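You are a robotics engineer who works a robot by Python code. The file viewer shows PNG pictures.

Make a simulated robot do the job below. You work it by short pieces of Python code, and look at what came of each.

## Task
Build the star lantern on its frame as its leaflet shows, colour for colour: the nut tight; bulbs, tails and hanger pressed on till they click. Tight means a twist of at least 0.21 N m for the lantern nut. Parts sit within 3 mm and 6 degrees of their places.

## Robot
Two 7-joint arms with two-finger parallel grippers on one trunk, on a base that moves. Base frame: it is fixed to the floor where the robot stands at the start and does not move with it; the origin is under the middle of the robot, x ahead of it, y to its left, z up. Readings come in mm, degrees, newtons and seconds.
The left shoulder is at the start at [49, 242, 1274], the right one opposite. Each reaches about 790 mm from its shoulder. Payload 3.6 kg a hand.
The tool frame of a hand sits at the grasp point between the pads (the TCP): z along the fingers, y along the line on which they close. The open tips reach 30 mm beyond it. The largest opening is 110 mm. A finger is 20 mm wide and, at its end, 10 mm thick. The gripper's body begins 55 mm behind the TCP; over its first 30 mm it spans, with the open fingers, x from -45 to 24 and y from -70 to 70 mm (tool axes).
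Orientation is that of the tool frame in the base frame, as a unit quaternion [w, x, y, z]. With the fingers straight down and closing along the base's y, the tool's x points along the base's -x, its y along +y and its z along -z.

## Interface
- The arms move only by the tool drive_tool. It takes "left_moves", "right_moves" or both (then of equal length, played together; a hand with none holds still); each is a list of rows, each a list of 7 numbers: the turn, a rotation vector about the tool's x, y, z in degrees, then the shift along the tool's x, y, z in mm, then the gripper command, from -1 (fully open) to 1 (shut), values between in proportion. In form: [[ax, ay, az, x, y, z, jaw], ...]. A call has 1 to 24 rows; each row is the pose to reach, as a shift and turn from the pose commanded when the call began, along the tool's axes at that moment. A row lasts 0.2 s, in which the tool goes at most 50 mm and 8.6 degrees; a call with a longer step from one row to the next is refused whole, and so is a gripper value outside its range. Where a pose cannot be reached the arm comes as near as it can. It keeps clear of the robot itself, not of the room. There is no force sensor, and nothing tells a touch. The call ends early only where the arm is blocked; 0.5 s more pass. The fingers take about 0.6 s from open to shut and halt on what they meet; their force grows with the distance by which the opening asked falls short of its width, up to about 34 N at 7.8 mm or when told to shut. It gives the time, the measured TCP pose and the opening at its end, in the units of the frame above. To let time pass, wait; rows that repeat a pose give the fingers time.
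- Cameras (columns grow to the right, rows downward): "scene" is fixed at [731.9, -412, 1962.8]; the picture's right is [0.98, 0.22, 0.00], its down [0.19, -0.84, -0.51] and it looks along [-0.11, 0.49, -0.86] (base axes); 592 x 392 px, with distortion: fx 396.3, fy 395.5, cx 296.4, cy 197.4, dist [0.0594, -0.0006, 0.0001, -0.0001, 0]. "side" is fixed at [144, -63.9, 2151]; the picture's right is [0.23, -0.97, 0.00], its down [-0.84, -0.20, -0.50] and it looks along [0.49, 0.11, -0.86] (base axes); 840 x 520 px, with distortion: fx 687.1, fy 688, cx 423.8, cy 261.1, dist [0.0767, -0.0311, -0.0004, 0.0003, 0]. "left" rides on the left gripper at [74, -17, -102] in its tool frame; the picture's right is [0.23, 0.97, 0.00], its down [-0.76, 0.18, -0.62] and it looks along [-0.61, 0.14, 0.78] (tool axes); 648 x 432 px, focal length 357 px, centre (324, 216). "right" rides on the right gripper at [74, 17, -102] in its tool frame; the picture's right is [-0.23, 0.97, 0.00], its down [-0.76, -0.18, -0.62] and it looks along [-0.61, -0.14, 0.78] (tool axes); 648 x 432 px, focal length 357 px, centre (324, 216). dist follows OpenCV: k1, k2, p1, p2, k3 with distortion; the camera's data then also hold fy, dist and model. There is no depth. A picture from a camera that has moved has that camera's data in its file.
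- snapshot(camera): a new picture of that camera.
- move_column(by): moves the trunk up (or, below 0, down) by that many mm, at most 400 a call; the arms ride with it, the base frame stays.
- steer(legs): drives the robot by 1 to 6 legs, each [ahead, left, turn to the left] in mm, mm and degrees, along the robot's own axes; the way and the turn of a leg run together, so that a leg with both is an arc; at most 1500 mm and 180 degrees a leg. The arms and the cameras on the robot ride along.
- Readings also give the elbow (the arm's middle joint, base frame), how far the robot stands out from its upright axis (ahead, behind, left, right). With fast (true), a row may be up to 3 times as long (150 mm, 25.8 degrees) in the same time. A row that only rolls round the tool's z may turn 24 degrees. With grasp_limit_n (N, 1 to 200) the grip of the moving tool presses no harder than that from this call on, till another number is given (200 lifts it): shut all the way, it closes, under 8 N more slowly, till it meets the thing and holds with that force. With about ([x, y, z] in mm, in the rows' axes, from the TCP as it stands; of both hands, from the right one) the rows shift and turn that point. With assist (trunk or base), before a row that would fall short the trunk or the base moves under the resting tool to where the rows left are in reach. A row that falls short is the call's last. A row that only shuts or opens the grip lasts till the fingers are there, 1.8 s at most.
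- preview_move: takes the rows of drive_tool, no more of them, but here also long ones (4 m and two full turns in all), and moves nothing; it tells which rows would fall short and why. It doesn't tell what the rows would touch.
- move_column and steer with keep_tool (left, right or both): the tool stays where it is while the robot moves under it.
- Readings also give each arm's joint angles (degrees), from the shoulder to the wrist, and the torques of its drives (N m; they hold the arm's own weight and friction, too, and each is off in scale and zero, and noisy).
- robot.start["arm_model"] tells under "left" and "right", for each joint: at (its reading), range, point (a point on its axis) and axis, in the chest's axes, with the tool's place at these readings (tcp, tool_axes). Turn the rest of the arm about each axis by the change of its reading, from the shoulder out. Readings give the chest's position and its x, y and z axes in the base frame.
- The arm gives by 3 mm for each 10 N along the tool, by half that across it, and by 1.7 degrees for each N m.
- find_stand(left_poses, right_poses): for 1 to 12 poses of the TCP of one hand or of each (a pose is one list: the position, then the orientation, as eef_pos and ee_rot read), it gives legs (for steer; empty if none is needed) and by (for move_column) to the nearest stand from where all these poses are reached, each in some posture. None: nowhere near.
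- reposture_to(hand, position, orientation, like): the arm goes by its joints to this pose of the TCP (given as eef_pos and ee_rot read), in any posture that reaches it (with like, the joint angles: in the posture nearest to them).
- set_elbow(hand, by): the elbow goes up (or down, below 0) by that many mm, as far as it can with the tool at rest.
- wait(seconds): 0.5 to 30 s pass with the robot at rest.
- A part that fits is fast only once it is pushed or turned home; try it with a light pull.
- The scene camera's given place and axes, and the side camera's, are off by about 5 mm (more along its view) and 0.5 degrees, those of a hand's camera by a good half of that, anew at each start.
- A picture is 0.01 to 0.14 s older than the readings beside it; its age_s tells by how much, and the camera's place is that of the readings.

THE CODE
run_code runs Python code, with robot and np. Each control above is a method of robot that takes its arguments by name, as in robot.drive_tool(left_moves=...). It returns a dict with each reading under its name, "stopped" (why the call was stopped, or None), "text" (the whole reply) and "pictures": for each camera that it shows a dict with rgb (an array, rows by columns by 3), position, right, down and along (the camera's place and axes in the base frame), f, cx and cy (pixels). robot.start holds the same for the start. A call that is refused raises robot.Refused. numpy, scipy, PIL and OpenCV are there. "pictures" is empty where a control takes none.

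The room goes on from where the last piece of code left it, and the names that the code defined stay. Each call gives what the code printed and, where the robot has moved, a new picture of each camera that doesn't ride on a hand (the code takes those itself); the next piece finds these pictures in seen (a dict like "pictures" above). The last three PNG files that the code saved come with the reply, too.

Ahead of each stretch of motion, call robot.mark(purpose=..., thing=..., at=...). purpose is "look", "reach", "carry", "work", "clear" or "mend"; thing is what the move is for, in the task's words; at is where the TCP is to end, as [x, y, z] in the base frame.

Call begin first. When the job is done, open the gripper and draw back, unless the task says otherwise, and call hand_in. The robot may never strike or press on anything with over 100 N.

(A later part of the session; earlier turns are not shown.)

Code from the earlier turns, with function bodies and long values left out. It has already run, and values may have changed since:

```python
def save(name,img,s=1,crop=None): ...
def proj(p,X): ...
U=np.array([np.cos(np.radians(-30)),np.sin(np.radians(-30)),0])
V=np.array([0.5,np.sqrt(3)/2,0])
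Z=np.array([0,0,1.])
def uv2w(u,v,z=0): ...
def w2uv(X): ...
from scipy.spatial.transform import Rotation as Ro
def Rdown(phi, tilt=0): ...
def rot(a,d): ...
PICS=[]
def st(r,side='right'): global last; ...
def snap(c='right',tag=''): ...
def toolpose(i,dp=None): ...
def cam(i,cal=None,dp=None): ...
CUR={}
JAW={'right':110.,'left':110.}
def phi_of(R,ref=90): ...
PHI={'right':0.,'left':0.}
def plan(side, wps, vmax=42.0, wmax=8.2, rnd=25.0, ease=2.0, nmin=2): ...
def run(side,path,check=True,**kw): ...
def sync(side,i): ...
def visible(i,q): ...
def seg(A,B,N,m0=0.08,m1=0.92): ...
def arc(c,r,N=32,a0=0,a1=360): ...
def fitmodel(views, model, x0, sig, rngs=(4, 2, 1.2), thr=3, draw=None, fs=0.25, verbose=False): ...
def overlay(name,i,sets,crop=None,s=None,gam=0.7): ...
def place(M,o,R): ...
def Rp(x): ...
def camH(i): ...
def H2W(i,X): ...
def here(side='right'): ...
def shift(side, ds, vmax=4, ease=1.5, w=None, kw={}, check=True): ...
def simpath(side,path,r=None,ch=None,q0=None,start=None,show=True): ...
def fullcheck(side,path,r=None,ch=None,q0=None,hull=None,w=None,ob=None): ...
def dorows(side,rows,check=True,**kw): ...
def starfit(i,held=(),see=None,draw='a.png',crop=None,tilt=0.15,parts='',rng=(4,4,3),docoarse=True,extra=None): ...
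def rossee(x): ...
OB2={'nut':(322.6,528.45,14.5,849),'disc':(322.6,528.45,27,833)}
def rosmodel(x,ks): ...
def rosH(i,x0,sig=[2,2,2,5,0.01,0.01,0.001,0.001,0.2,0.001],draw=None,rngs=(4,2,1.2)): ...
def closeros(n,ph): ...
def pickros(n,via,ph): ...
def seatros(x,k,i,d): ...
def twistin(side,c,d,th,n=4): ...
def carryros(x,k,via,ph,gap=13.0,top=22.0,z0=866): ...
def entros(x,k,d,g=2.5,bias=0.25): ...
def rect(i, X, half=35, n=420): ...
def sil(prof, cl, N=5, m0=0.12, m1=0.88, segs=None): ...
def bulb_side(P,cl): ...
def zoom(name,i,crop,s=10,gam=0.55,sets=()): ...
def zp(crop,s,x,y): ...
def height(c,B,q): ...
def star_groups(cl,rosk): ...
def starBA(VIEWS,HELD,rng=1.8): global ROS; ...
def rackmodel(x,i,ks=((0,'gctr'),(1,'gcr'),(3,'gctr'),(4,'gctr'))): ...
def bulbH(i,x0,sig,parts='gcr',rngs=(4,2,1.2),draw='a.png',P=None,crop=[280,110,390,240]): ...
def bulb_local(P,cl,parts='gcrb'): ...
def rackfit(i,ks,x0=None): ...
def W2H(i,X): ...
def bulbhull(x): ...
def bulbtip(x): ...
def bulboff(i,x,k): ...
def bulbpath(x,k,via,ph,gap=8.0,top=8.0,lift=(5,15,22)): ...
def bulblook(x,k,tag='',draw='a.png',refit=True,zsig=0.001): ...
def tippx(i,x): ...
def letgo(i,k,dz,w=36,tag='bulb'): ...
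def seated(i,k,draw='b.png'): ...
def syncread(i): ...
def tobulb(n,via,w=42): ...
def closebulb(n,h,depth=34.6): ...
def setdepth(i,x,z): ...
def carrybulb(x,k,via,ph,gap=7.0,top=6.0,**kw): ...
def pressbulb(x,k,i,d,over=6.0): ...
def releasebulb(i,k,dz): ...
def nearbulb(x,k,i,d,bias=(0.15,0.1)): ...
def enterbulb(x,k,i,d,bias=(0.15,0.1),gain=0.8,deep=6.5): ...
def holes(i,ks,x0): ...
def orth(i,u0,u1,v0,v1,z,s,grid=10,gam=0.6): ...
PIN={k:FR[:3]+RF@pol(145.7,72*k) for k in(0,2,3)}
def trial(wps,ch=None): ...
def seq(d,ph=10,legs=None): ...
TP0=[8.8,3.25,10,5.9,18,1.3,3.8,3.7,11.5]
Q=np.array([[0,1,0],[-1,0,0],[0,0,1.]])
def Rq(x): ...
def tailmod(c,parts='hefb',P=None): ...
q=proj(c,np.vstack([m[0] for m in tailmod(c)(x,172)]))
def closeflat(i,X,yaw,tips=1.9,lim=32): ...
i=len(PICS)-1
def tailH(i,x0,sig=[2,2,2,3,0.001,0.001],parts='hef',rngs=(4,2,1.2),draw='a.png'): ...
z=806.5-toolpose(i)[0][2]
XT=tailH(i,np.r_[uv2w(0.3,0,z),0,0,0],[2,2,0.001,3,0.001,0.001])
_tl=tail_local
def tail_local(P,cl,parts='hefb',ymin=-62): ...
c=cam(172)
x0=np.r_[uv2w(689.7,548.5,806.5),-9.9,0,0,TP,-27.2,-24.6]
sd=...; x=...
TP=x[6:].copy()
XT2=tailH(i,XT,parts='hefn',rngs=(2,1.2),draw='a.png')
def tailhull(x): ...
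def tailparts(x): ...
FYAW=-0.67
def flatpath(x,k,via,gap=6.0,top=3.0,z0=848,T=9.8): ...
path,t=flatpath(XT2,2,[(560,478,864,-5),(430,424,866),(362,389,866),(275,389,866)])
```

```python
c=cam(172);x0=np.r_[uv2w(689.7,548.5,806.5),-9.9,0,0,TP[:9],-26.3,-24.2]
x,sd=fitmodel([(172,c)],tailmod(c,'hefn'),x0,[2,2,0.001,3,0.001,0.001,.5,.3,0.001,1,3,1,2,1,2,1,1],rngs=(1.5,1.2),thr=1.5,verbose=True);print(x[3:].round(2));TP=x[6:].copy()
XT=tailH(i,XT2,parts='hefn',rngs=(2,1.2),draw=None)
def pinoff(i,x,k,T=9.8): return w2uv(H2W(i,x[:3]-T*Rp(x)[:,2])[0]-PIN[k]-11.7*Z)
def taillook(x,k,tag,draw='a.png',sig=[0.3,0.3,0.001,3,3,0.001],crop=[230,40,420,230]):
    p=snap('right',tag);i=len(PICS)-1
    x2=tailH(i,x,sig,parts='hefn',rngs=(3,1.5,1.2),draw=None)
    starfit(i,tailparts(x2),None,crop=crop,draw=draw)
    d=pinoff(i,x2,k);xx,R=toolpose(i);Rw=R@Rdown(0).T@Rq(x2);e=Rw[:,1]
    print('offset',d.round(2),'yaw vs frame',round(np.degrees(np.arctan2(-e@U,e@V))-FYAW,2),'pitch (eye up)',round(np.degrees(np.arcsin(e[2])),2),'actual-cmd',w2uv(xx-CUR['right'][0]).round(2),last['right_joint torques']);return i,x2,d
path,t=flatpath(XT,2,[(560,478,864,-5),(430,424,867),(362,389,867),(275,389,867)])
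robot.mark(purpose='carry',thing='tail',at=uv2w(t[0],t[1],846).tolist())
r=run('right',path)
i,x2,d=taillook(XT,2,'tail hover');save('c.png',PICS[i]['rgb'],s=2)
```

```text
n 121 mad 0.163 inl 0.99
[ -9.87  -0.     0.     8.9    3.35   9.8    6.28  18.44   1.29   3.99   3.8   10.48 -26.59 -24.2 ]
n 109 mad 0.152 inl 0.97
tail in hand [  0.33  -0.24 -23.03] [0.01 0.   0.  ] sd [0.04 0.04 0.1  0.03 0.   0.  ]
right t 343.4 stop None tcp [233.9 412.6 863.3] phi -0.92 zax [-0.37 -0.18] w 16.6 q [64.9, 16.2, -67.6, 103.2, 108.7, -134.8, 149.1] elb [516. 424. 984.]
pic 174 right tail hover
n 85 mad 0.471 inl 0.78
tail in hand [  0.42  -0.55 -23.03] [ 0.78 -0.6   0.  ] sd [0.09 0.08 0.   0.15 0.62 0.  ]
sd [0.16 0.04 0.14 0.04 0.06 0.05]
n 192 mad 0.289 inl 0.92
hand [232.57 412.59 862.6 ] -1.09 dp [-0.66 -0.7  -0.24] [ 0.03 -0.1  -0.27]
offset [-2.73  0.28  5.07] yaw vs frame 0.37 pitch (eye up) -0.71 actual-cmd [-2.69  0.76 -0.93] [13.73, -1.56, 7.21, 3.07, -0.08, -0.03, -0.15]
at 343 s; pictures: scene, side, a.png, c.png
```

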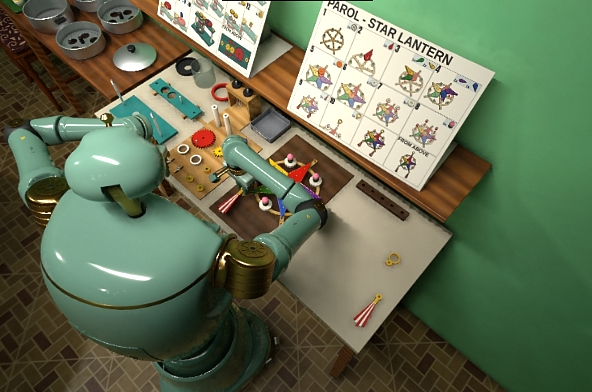

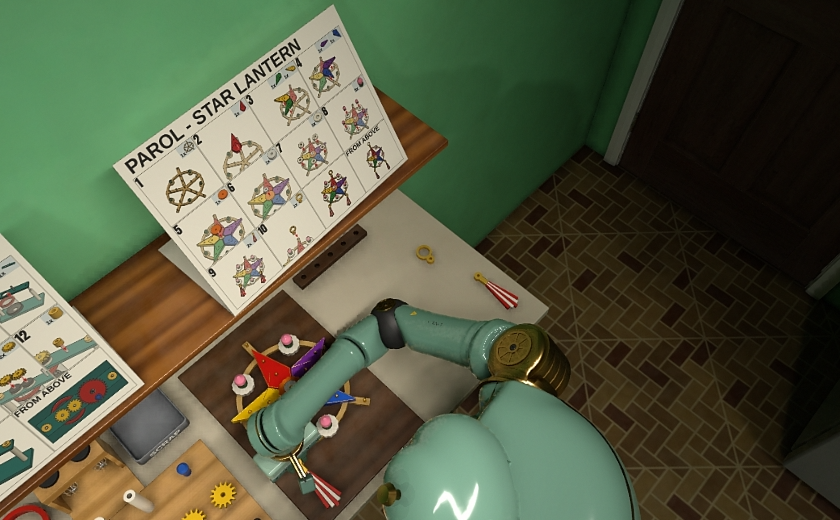

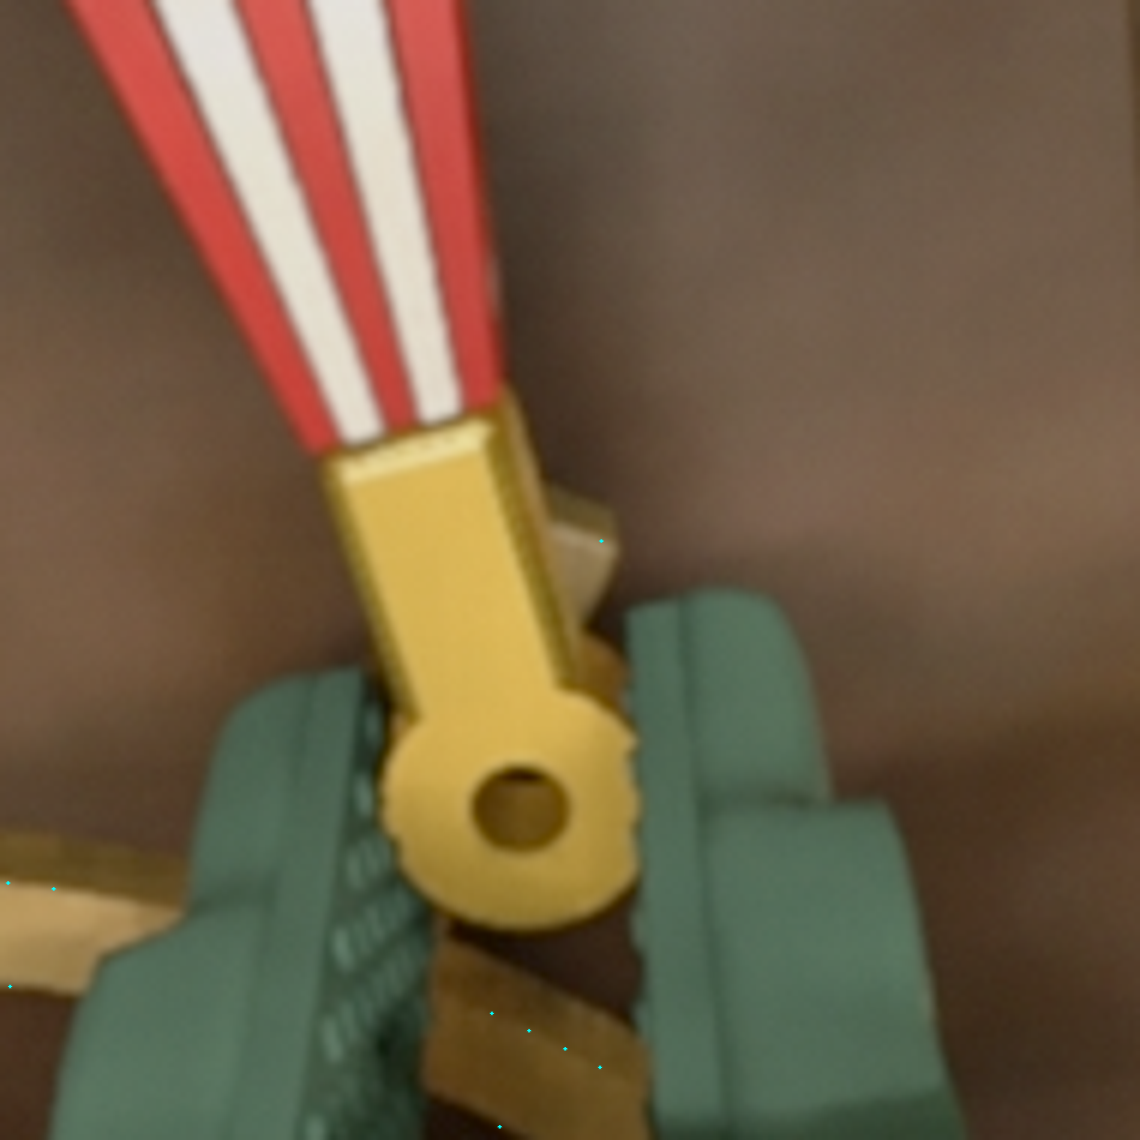

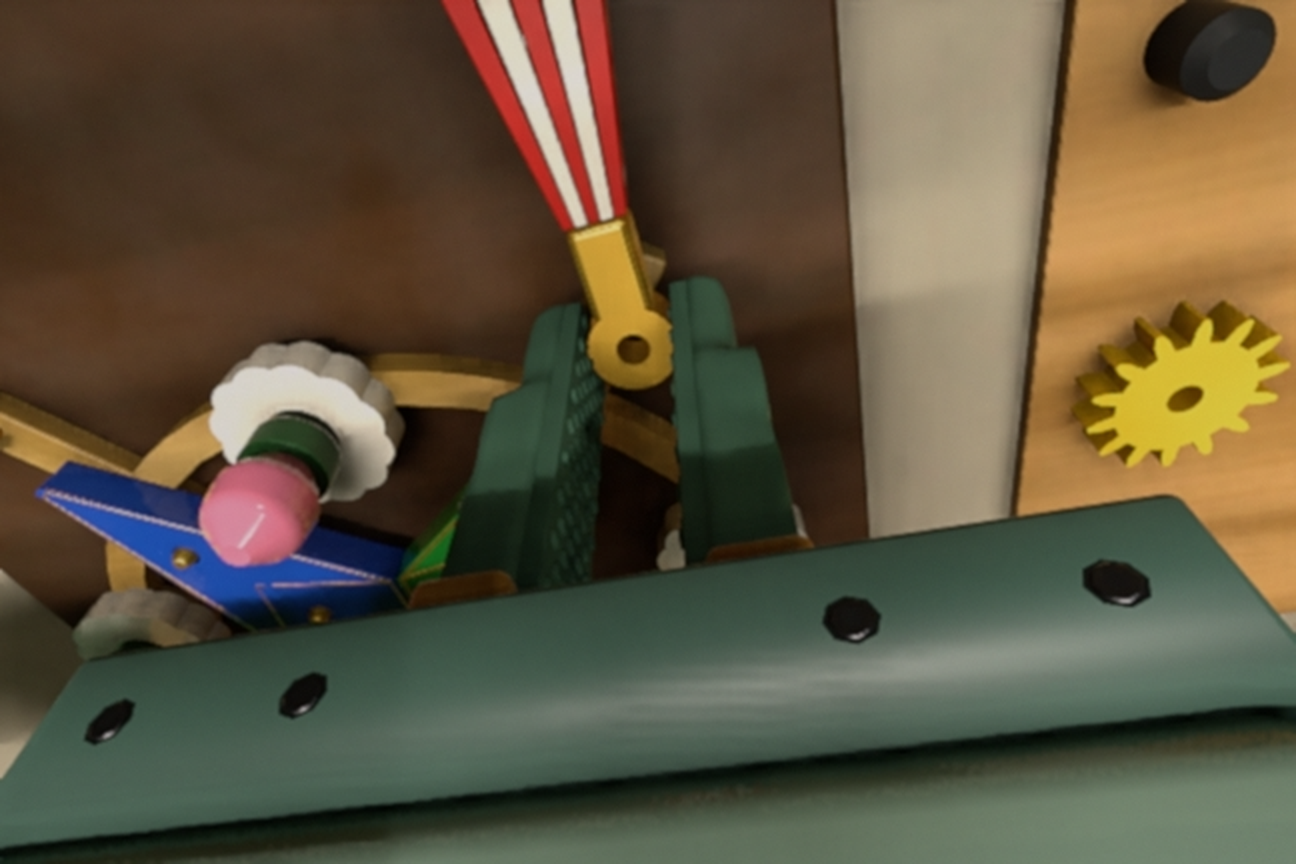

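```python
save('b.png',np.hstack([PICS[j]['rgb'][0:210,210:370] for j in(173,174)]),s=5)
best=[]
for pit in(0,2,4,6,8,11,14):
    x0=XT.copy();x0[4]=pit
    x=tailH(174,x0,[1,1,0.3,3,3,0.001],parts='hefn',rngs=(3,2,1.2),draw=None);best.append(x)
```

```text
n 109 mad 0.168 inl 0.99
tail in hand [  0.4   -0.28 -23.52] [2.08 4.39 0.  ] sd [0.06 0.06 0.15 0.04 0.16 0.  ]
n 58 mad 0.463 inl 0.79
tail in hand [  0.36  -0.6  -23.  ] [0.08 3.31 0.  ] sd [0.24 0.24 0.53 0.21 1.01 0.  ]
n 69 mad 0.426 inl 0.84
tail in hand [  0.36  -0.73 -22.8 ] [-0.56  3.15  0.  ] sd [0.22 0.21 0.51 0.12 0.63 0.  ]
n 71 mad 0.469 inl 0.79
tail in hand [  0.44  -0.47 -23.22] [-0.56  4.22  0.  ] sd [0.24 0.24 0.55 0.14 0.78 0.  ]
n 73 mad 0.385 inl 0.84
tail in hand [  0.58   0.13 -24.28] [-0.47  5.74  0.  ] sd [0.26 0.26 0.61 0.12 0.72 0.  ]
n 84 mad 0.295 inl 0.87
tail in hand [  1.2    2.59 -28.67] [-0.31 14.26  0.  ] sd [0.14 0.14 0.33 0.11 0.53 0.  ]
n 83 mad 0.273 inl 0.84
tail in hand [  1.14   2.37 -28.28] [-0.47 13.5   0.  ] sd [0.15 0.15 0.34 0.11 0.56 0.  ]
at 343 s; pictures: b.png
```

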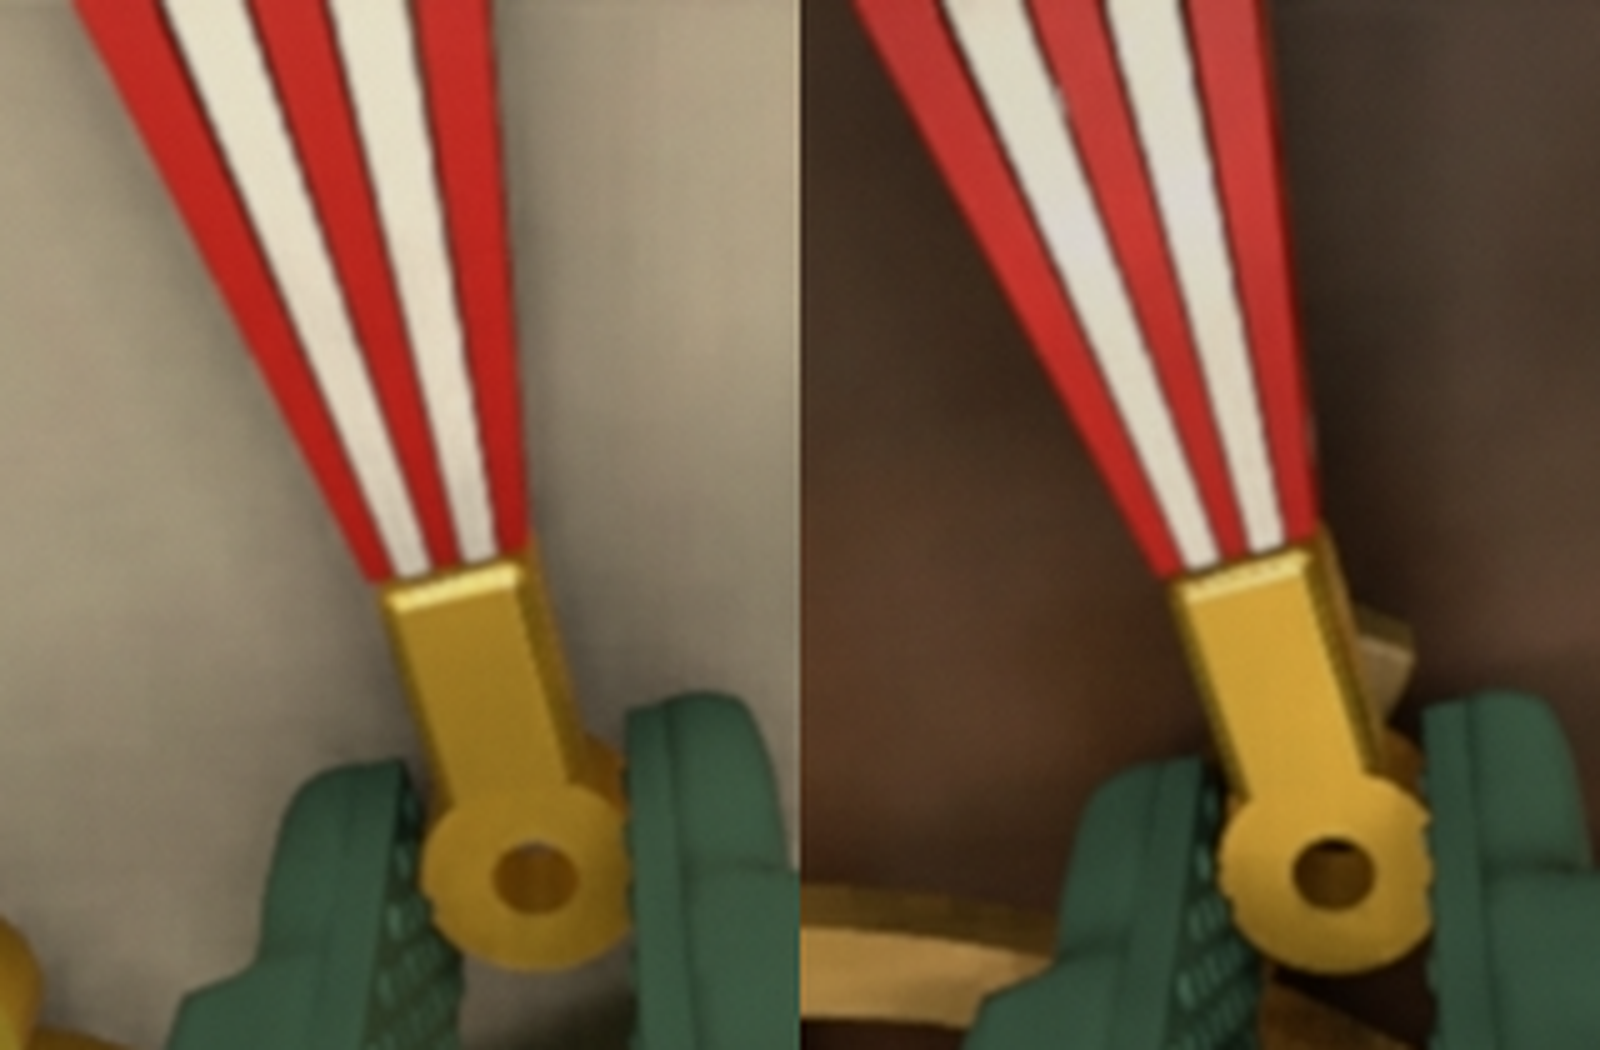

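```python
XT=best[0].copy()
starfit(174,tailparts(XT),None,draw=None);print(pinoff(174,XT,2));sync('right',174)
def flatpose(x,k,off,T=9.8,Rl=None):
    # tool pose that puts the part level, its hole's lower mouth at the pin's tip + off
    Rdes=rot(Z,FYAW)@np.stack([U,V,Z],1);A=Rdes@Rq(x).T
    return PIN[k]+11.7*Z+uv2w(*off)-A@(x[:3]-T*Rp(x)[:,2]),A@Rdown(0)
def poseto(X,R,n=4,mid=None):
    x0,R0=CUR['right'];rvv=Ro.from_matrix(R@R0.T).as_rotvec();out=[]
    for f in (1-np.cos(np.pi*np.arange(1,n+1)/n))/2:
        Rr=Ro.from_rotvec(rvv*f).as_matrix()@R0;out.append((x0+(X-x0)*f,Rr,JAW['right'],phi_of(Rr,PHI['right'])))
    return out
def taillook(x,k,tag,draw='a.png',sig=[0.5,0.5,0.2,3,3,0.001],crop=[230,40,420,230]):
    p=snap('right',tag);i=len(PICS)-1;c=camH(i);res=[]
    import io,contextlib
    for dy in(0,-1.2,1.2,-2.5,2.5):
        x0=x.copy();x0[3]+=dy;b=io.StringIO()
        with contextlib.redirect_stdout(b): x2=tailH(i,x0,sig,parts='hefn',rngs=(3,2,1.2),draw=None)
        w=b.getvalue().split();res.append((int(w[1])*float(w[5]),b.getvalue(),x2))
    res.sort(key=lambda a:-a[0]);x2=res[0][2];print(res[0][1].strip())
    starfit(i,tailparts(x2),None,crop=crop,draw=draw)
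    d=pinoff(i,x2,k);xx,R=toolpose(i);Rw=R@Rdown(0).T@Rq(x2);e=Rw[:,1]
    print('offset',d.round(2),'yaw vs frame',round(np.degrees(np.arctan2(-e@U,e@V))-FYAW,2),'pitch (eye up)',round(np.degrees(np.arcsin(e[2])),2),'actual-cmd',w2uv(xx-CUR['right'][0]).round(2),last['right_joint torques']);return i,x2,d
X,R=flatpose(XT,2,(0,0,2.6));path=poseto(X,R,4);print(w2uv(X),w2uv(X-CUR['right'][0]));simpath('right',path)
robot.mark(purpose='carry',thing='tail',at=(X-14*Z).tolist())
r=run('right',path)
i,XT,d=taillook(XT,2,'tail near')
```

```text
sd [0.17 0.04 0.15 0.04 0.06 0.05]
n 192 mad 0.29 inl 0.92
hand [232.57 412.6  862.59] -1.09 dp [-0.66 -0.69 -0.25] [ 0.03 -0.1  -0.27]
[-2.73236532  1.4119503   4.59949754]
sync: actual-assumed [-2.69  0.77 -0.94] [-0.12  0.21 -0.41]
[235.28620252 413.68079392 860.52642827] [ 2.7204749   1.0817039  -2.06320379]
shelf clearance wrist/forearm/elbow [104. 119. 136.] joint margins [105.  39.  79.  41.  52.  29.  23.] elbow z min 986 end [  65.   17.  -66.  101.  112. -134.  148.] [519. 427. 986.]
right t 344.5 stop None tcp [234.8 412.6 860.7] phi -2.72 zax [-0.05 -4.26] w 16.6 q [64.8, 16.7, -66.6, 101.1, 111.7, -133.6, 148.6] elb [522. 427. 986.]
pic 175 right tail near
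n 109 mad 0.152 inl 1.0
tail in hand [  0.41  -0.32 -23.55] [2.06 4.25 0.  ] sd [0.04 0.04 0.09 0.04 0.15 0.  ]
sd [0.12 0.04 0.15 0.03 0.08 0.05]
n 151 mad 0.291 inl 0.92
hand [235.07 413.52 860.56] -3.02 dp [-0.03  0.37  0.  ] [ 0.07 -0.1  -0.29]
offset [-0.06 -0.09  2.59] yaw vs frame -0.27 pitch (eye up) 0.09 actual-cmd [-0.22 -0.16  0.03] [14.17, -0.65, 7.49, 2.88, -0.01, 0.12, -0.24]
at 345 s; pictures: scene, side, a.png
```

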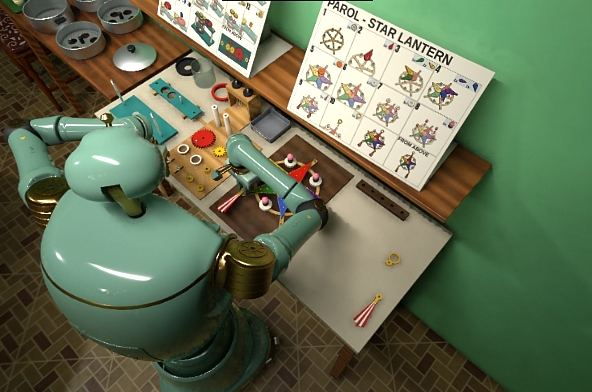

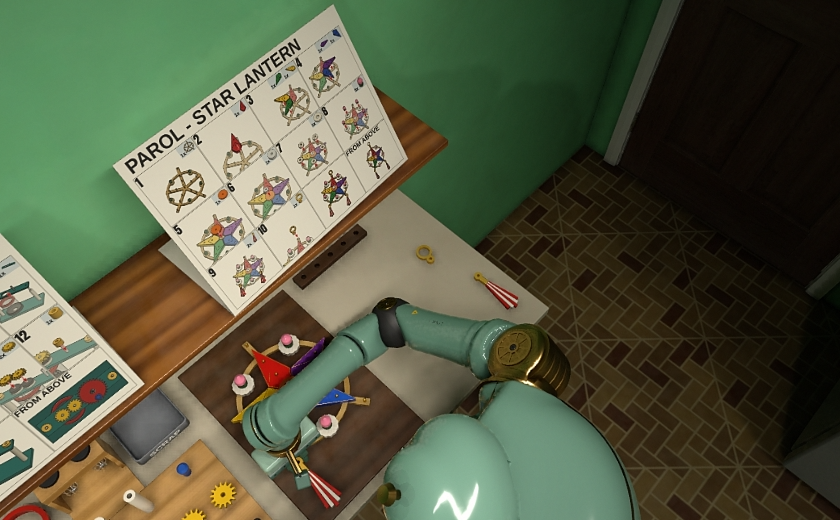

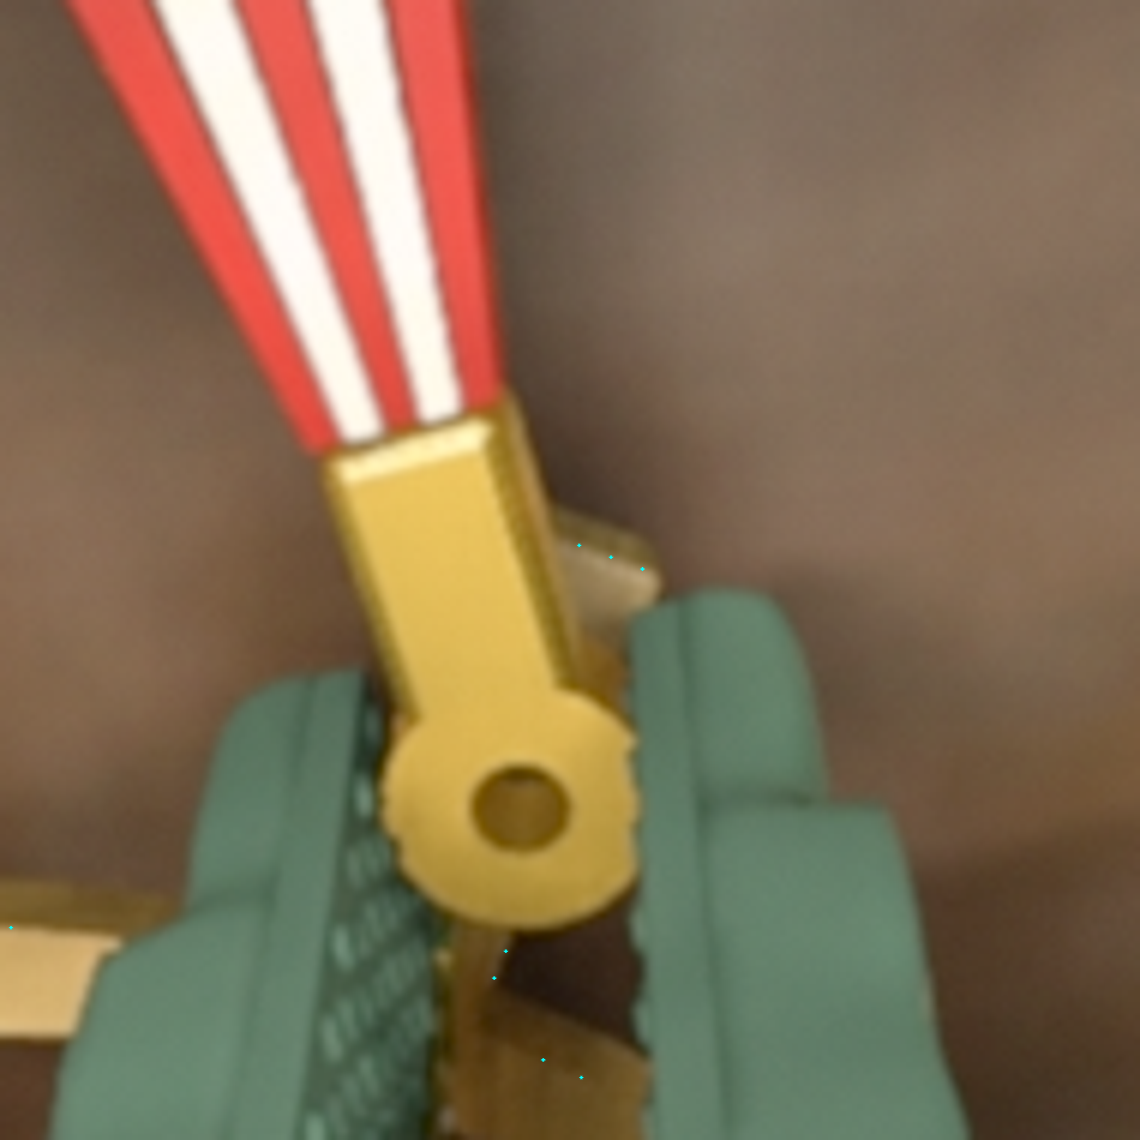

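```python
r=shift('right',[[-0.1,0.0,-6.0]],vmax=2.2)
i,x2,d=taillook(XT,2,'tail on')
```

```text
right t 345.8 stop None tcp [234.  413.9 856.4] phi -2.62 zax [ 0.01 -4.16] w 16.6 q [64.1, 16.5, -66.6, 100.6, 110.5, -133.2, 147.8] elb [518. 426. 983.]
pic 176 right tail on
n 109 mad 0.154 inl 1.0
tail in hand [  0.43  -0.3  -23.6 ] [2.07 4.31 0.  ] sd [0.04 0.04 0.09 0.04 0.15 0.  ]
sd [0.11 0.02 0.12 0.03 0.06 0.03]
n 133 mad 0.266 inl 0.9
hand [235.08 413.95 855.34] -2.98 dp [ 0.24  0.32 -0.05] [-0.02 -0.1  -0.32]
offset [ 0.01  0.33 -2.67] yaw vs frame -0.22 pitch (eye up) 0.1 actual-cmd [-0.1   0.27  0.81] [14.22, -2.11, 6.87, 3.08, -0.03, 0.36, -0.22]
at 346 s; pictures: scene, side, a.png
```

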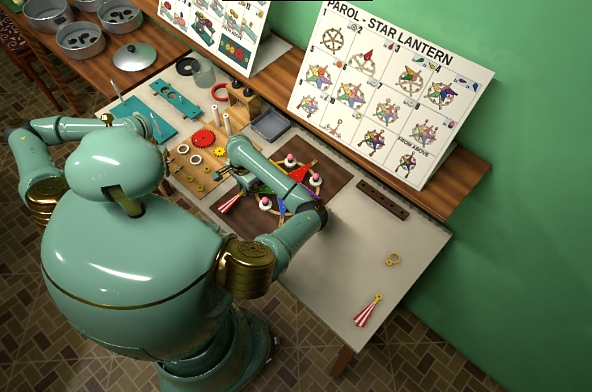

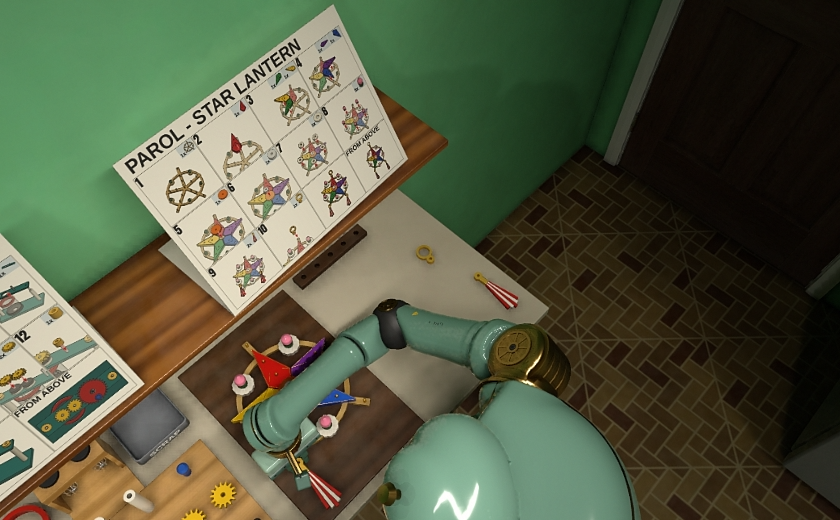

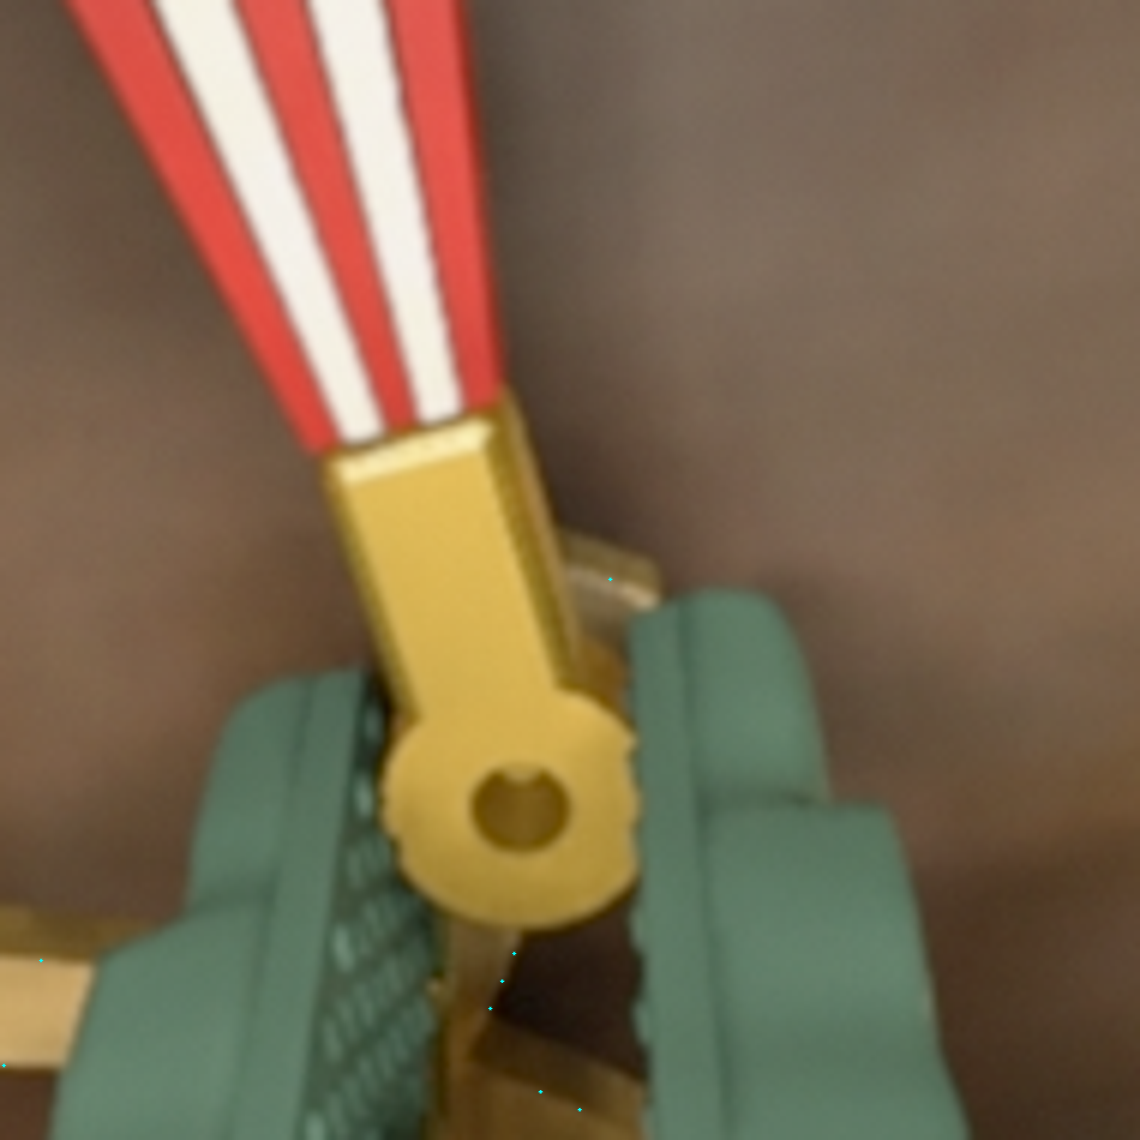

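```python
lag=(toolpose(i)[0]-CUR['right'][0])[2]
robot.mark(purpose='work',thing='tail',at=uv2w(*(here()+[0,0,-(11.7+d[2])+lag])).tolist())
r=shift('right',[[0,-0.2,-(11.7+d[2])+lag-6.3]],vmax=2.6)
i,x2,d=taillook(XT,2,'tail pressed');print('gap to spoke',d[2]+11.7)
```

```text
right t 347.6 stop None tcp [235.2 413.8 845.9] phi -2.72 zax [ 0.09 -3.81] w 16.6 q [62.7, 16.3, -66.5, 99.8, 108.1, -132.3, 146.2] elb [520. 422. 976.]
pic 177 right tail pressed
n 109 mad 0.147 inl 1.0
tail in hand [  0.41  -0.34 -23.56] [2.15 4.63 0.  ] sd [0.04 0.04 0.09 0.04 0.13 0.  ]
sd [0.09 0.02 0.11 0.02 0.05 0.03]
n 111 mad 0.172 inl 0.92
hand [235.52 414.01 845.97] -3.04 dp [-0.36  0.47  0.45] [-0.04 -0.02 -0.25]
offset [  0.43   0.63 -12.01] yaw vs frame -0.19 pitch (eye up) 0.8 actual-cmd [0.34 0.53 5.96] [9.58, -1.1, 3.52, 0.79, 0.11, 0.48, -0.19]
gap to spoke -0.30771286668334596
at 348 s; pictures: scene, side, a.png
```

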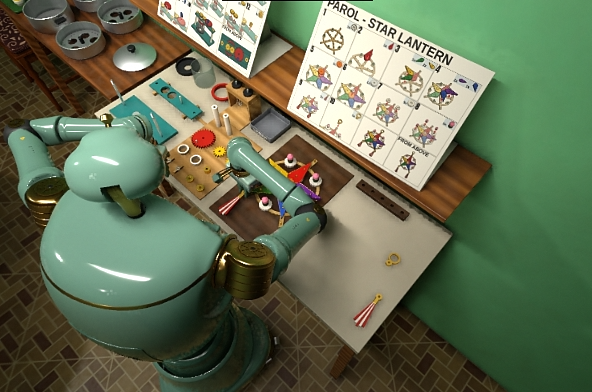

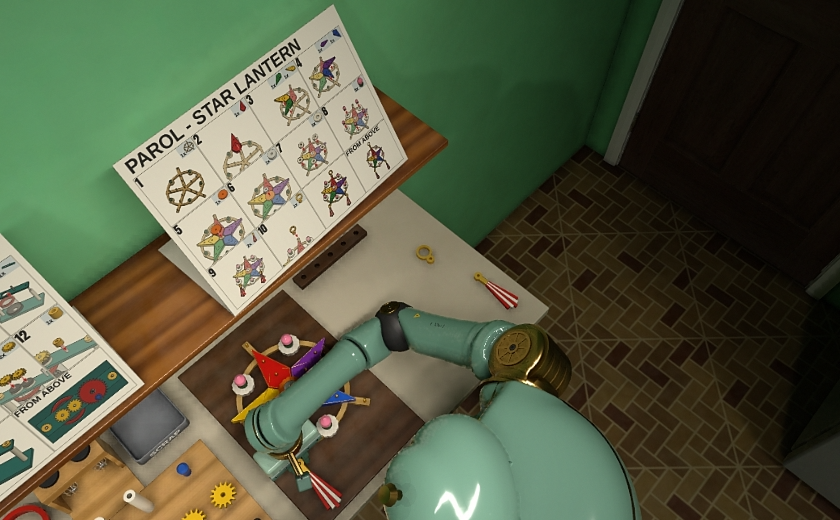

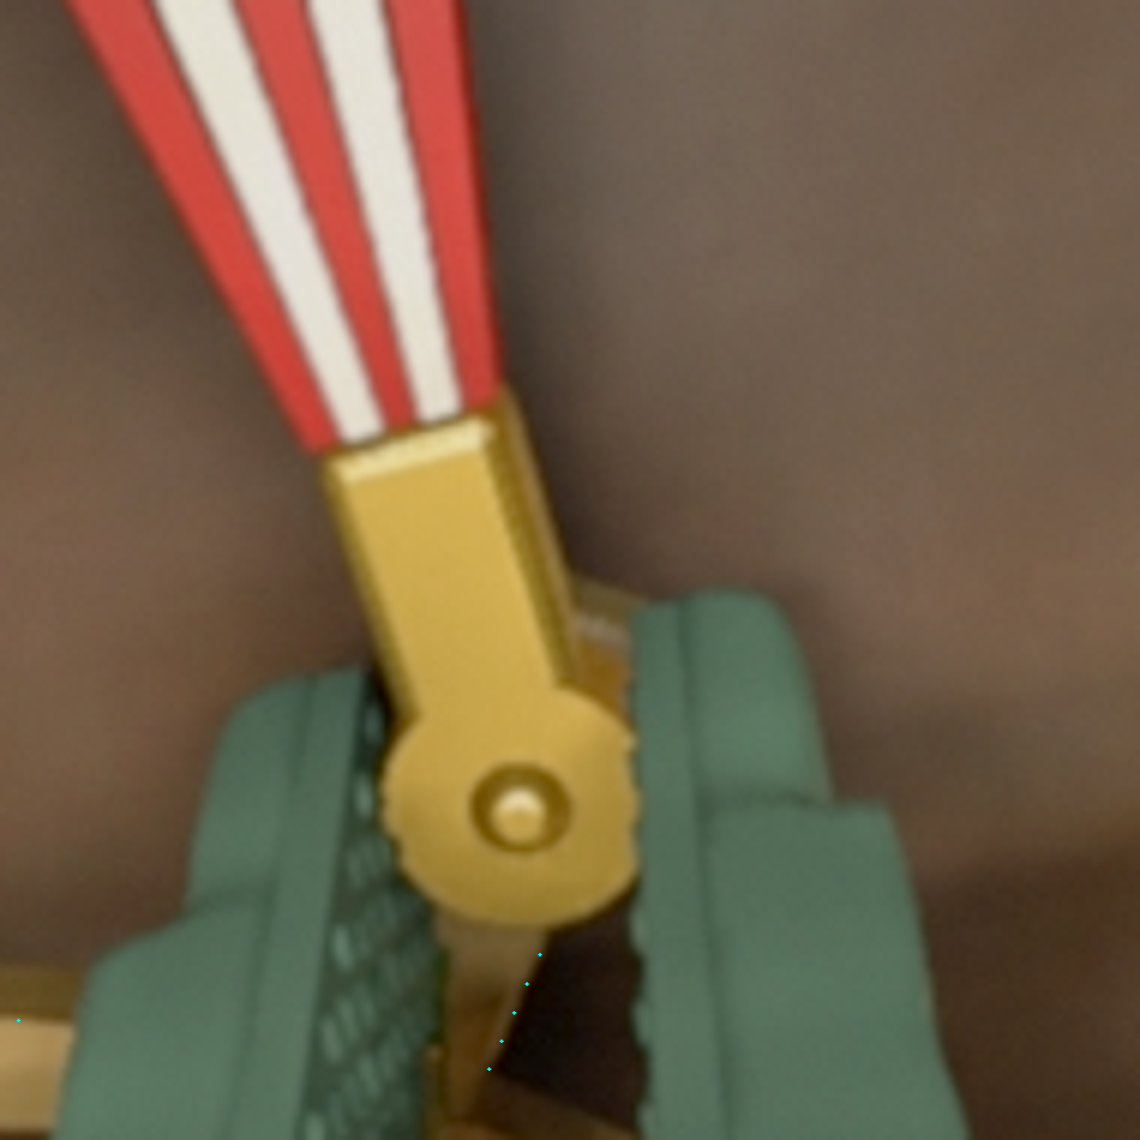

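```python
lag=(toolpose(i)[0]-CUR['right'][0])[2]
robot.mark(purpose='work',thing='tail',at=uv2w(*(here()+[0,0,lag+2])).tolist())
r=shift('right',[[0,0,lag+3.4]],vmax=3.0)
i,x2,d=taillook(x2,2,'tail pull');print('gap to spoke',d[2]+11.7)
```

```text
right t 348.9 stop None tcp [236.3 413.7 849.4] phi -2.72 zax [-0.15 -4.2 ] w 16.6 q [63.5, 16.7, -66.7, 100.4, 109.2, -132.1, 146.6] elb [516. 425. 978.]
pic 178 right tail pull
n 109 mad 0.144 inl 0.98
tail in hand [  0.43  -0.35 -23.66] [2.12 4.45 0.  ] sd [0.04 0.04 0.1  0.04 0.14 0.  ]
sd [0.08 0.02 0.1  0.02 0.05 0.03]
n 118 mad 0.159 inl 0.92
hand [235.57 414.03 849.67] -2.96 dp [-0.72  0.11  0.3 ] [ 0.01 -0.2  -0.23]
offset [ 0.45  0.39 -8.4 ] yaw vs frame -0.16 pitch (eye up) 0.26 actual-cmd [0.39 0.55 0.3 ] [14.23, -0.65, 7.24, 2.86, 0.01, 0.06, -0.19]
gap to spoke 3.3036237106405224
at 349 s; pictures: scene, side, a.png
```

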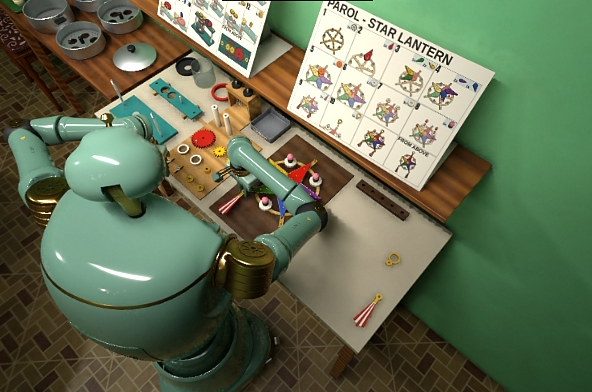

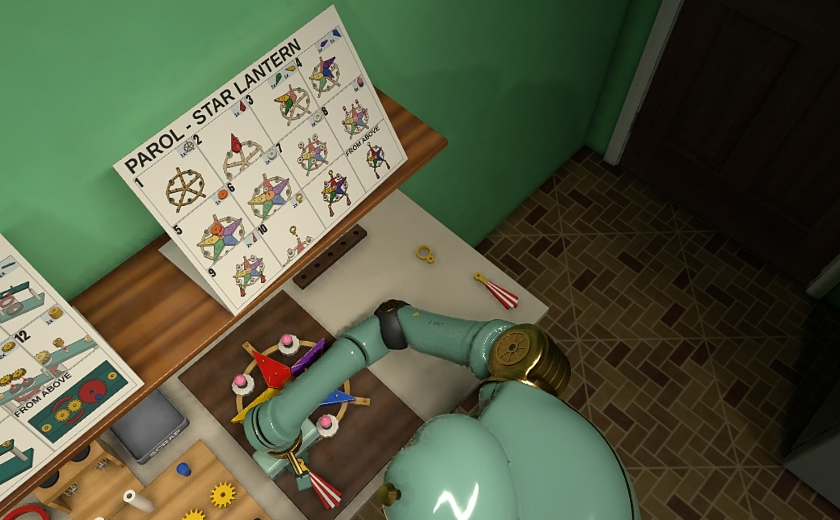

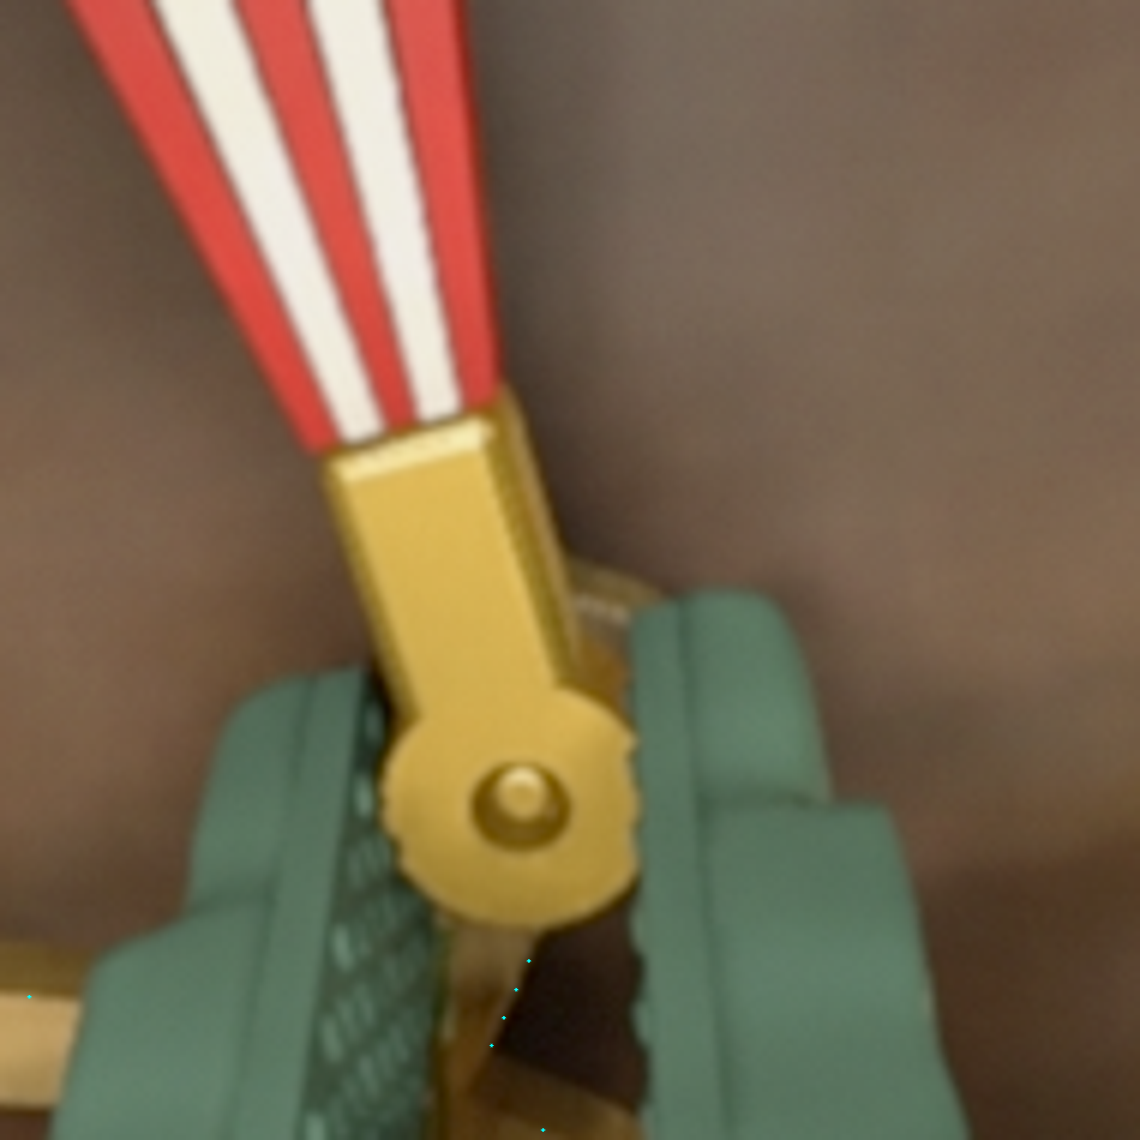

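```python
XT=x2
robot.mark(purpose='work',thing='tail',at=uv2w(*(here()+[0,0,11])).tolist())
r=shift('right',[[-0.1,0,-d[2]+3.0]],vmax=4.0)
i,XT,d=taillook(XT,2,'tail clear')
```

```text
right t 350.0 stop None tcp [234.2 412.9 860.4] phi -2.72 zax [-0.15 -4.2 ] w 16.6 q [64.7, 16.5, -66.6, 100.9, 111.5, -133.6, 148.4] elb [518. 427. 989.]
pic 179 right tail clear
n 109 mad 0.14 inl 1.0
tail in hand [  0.43  -0.31 -23.66] [2.18 4.71 0.  ] sd [0.04 0.04 0.09 0.04 0.16 0.  ]
sd [0.14 0.04 0.17 0.03 0.08 0.05]
n 152 mad 0.283 inl 0.93
hand [234.53 413.69 860.32] -2.98 dp [-0.19  0.37 -0.25] [ 0.04 -0.24 -0.23]
offset [-0.57  0.15  2.25] yaw vs frame -0.11 pitch (eye up) 0.55 actual-cmd [-0.56  0.21 -0.44] [14.33, -1.48, 7.32, 2.53, -0.02, 0.03, -0.24]
at 350 s; pictures: scene, side, a.png
```

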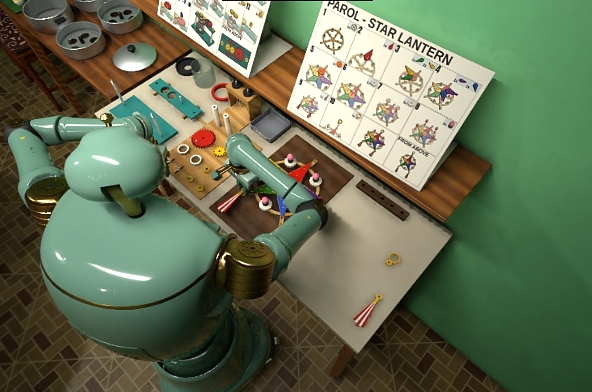

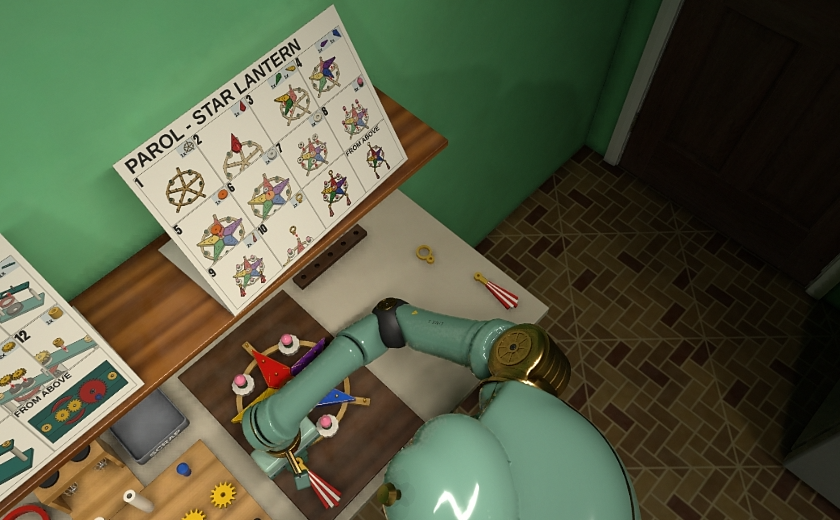

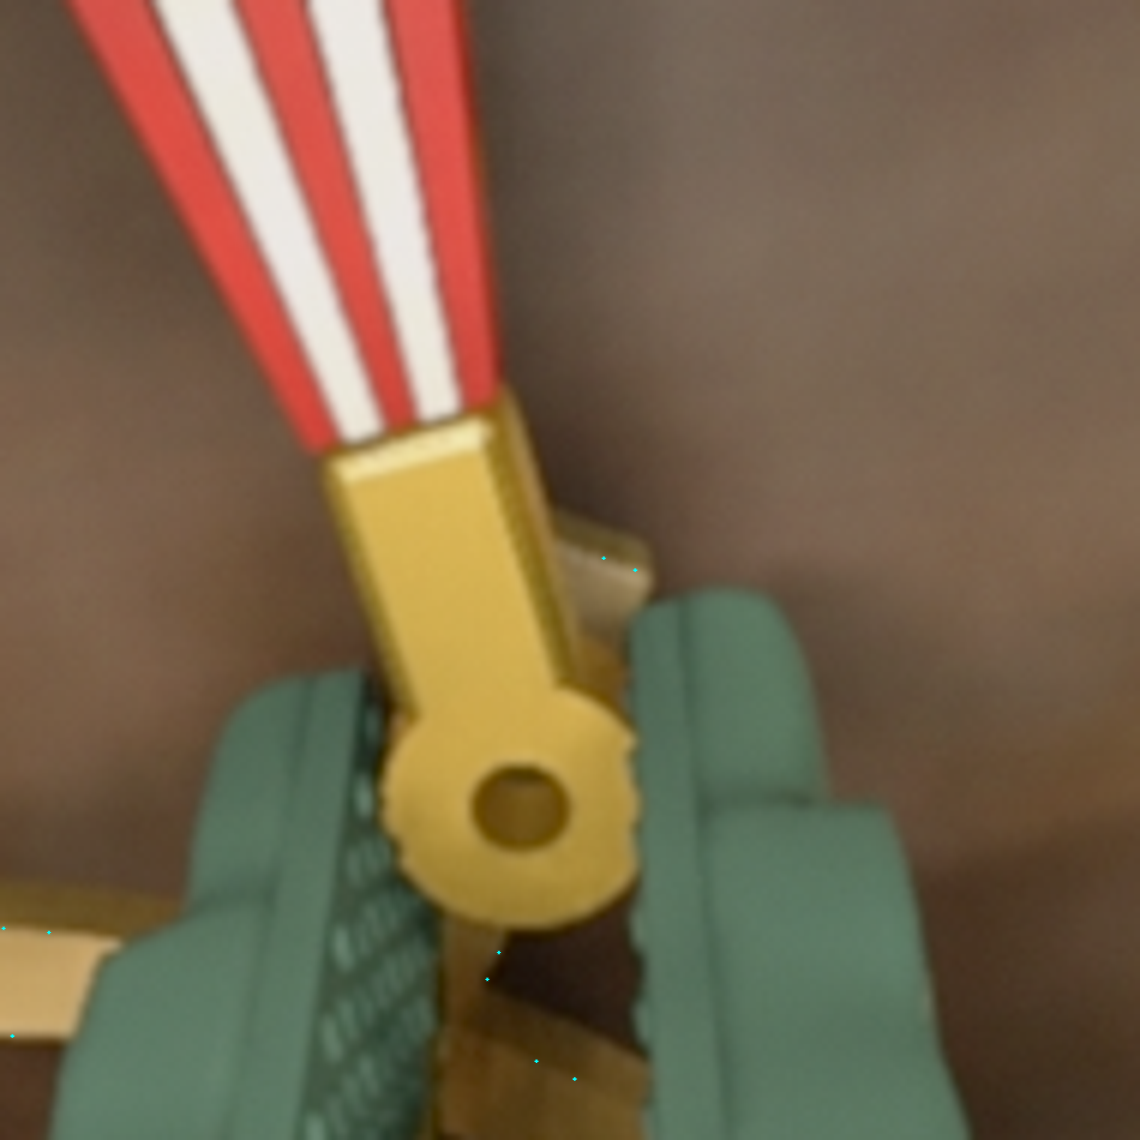

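```python
x0,R0=CUR['right'];A=rot(U,-0.6);pv=H2W(i,XT[:3]-9.8*Rp(XT)[:,2])[0]-toolpose(i)[0]
X=x0+pv-A@pv+uv2w(0.25,-0.1,-d[2]-3.8+(toolpose(i)[0]-x0)[2]*0)
r=run('right',poseto(X,A@R0,4))
i,XT,d=taillook(XT,2,'tail on',draw='b.png')
lag=(toolpose(i)[0]-CUR['right'][0])[2];assert d[2]<-2.3 and lag<1.5
robot.mark(purpose='work',thing='tail',at=uv2w(*(here()+[0,0,-(11.7+d[2])+lag])).tolist())
r=shift('right',[[0,-0.1,-(12.0+d[2])+lag-9.5]],vmax=2.6)
i,x2,d=taillook(XT,2,'tail pressed');print('gap to spoke',d[2]+11.7)
```

```text
right t 351.1 stop None tcp [236.3 414.7 855.6] phi -2.72 zax [-0.09 -4.77] w 16.6 q [63.8, 16.6, -66.2, 100.4, 110.7, -133.0, 147.2] elb [518. 427. 981.]
pic 180 right tail on
n 109 mad 0.15 inl 1.0
tail in hand [  0.44  -0.29 -23.73] [2.17 4.65 0.  ] sd [0.04 0.04 0.09 0.04 0.14 0.  ]
sd [0.09 0.02 0.12 0.02 0.06 0.03]
n 127 mad 0.173 inl 0.91
hand [235.52 414.14 854.83] -2.97 dp [-0.9   0.03 -0.31] [-0.03 -0.12 -0.24]
offset [ 0.4   0.21 -3.29] yaw vs frame -0.12 pitch (eye up) -0.17 actual-cmd [0.18 0.41 0.13] [13.3, -0.89, 6.44, 3.34, 0.25, 0.26, -0.15]
right t 353.0 stop None tcp [235.5 413.2 845.4] phi -2.73 zax [ 0.15 -4.38] w 16.6 q [62.8, 16.1, -66.4, 99.1, 108.6, -132.3, 145.9] elb [516. 419. 979.]
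pic 181 right tail pressed
n 109 mad 0.142 inl 1.0
tail in hand [  0.45  -0.31 -23.67] [2.21 5.13 0.  ] sd [0.04 0.04 0.09 0.04 0.14 0.  ]
sd [0.07 0.02 0.1  0.02 0.05 0.03]
n 113 mad 0.15 inl 0.91
hand [235.37 414.15 845.87] -3.08 dp [-0.12  0.41  0.25] [-0.01 -0.19 -0.3 ]
offset [  0.49   0.55 -12.2 ] yaw vs frame -0.15 pitch (eye up) 0.75 actual-cmd [0.03 0.52 9.25] [7.1, 0.15, 1.68, 0.12, -0.02, 0.61, -0.21]
gap to spoke -0.5030757220390569
at 353 s; pictures: scene, side, b.png, a.png
```

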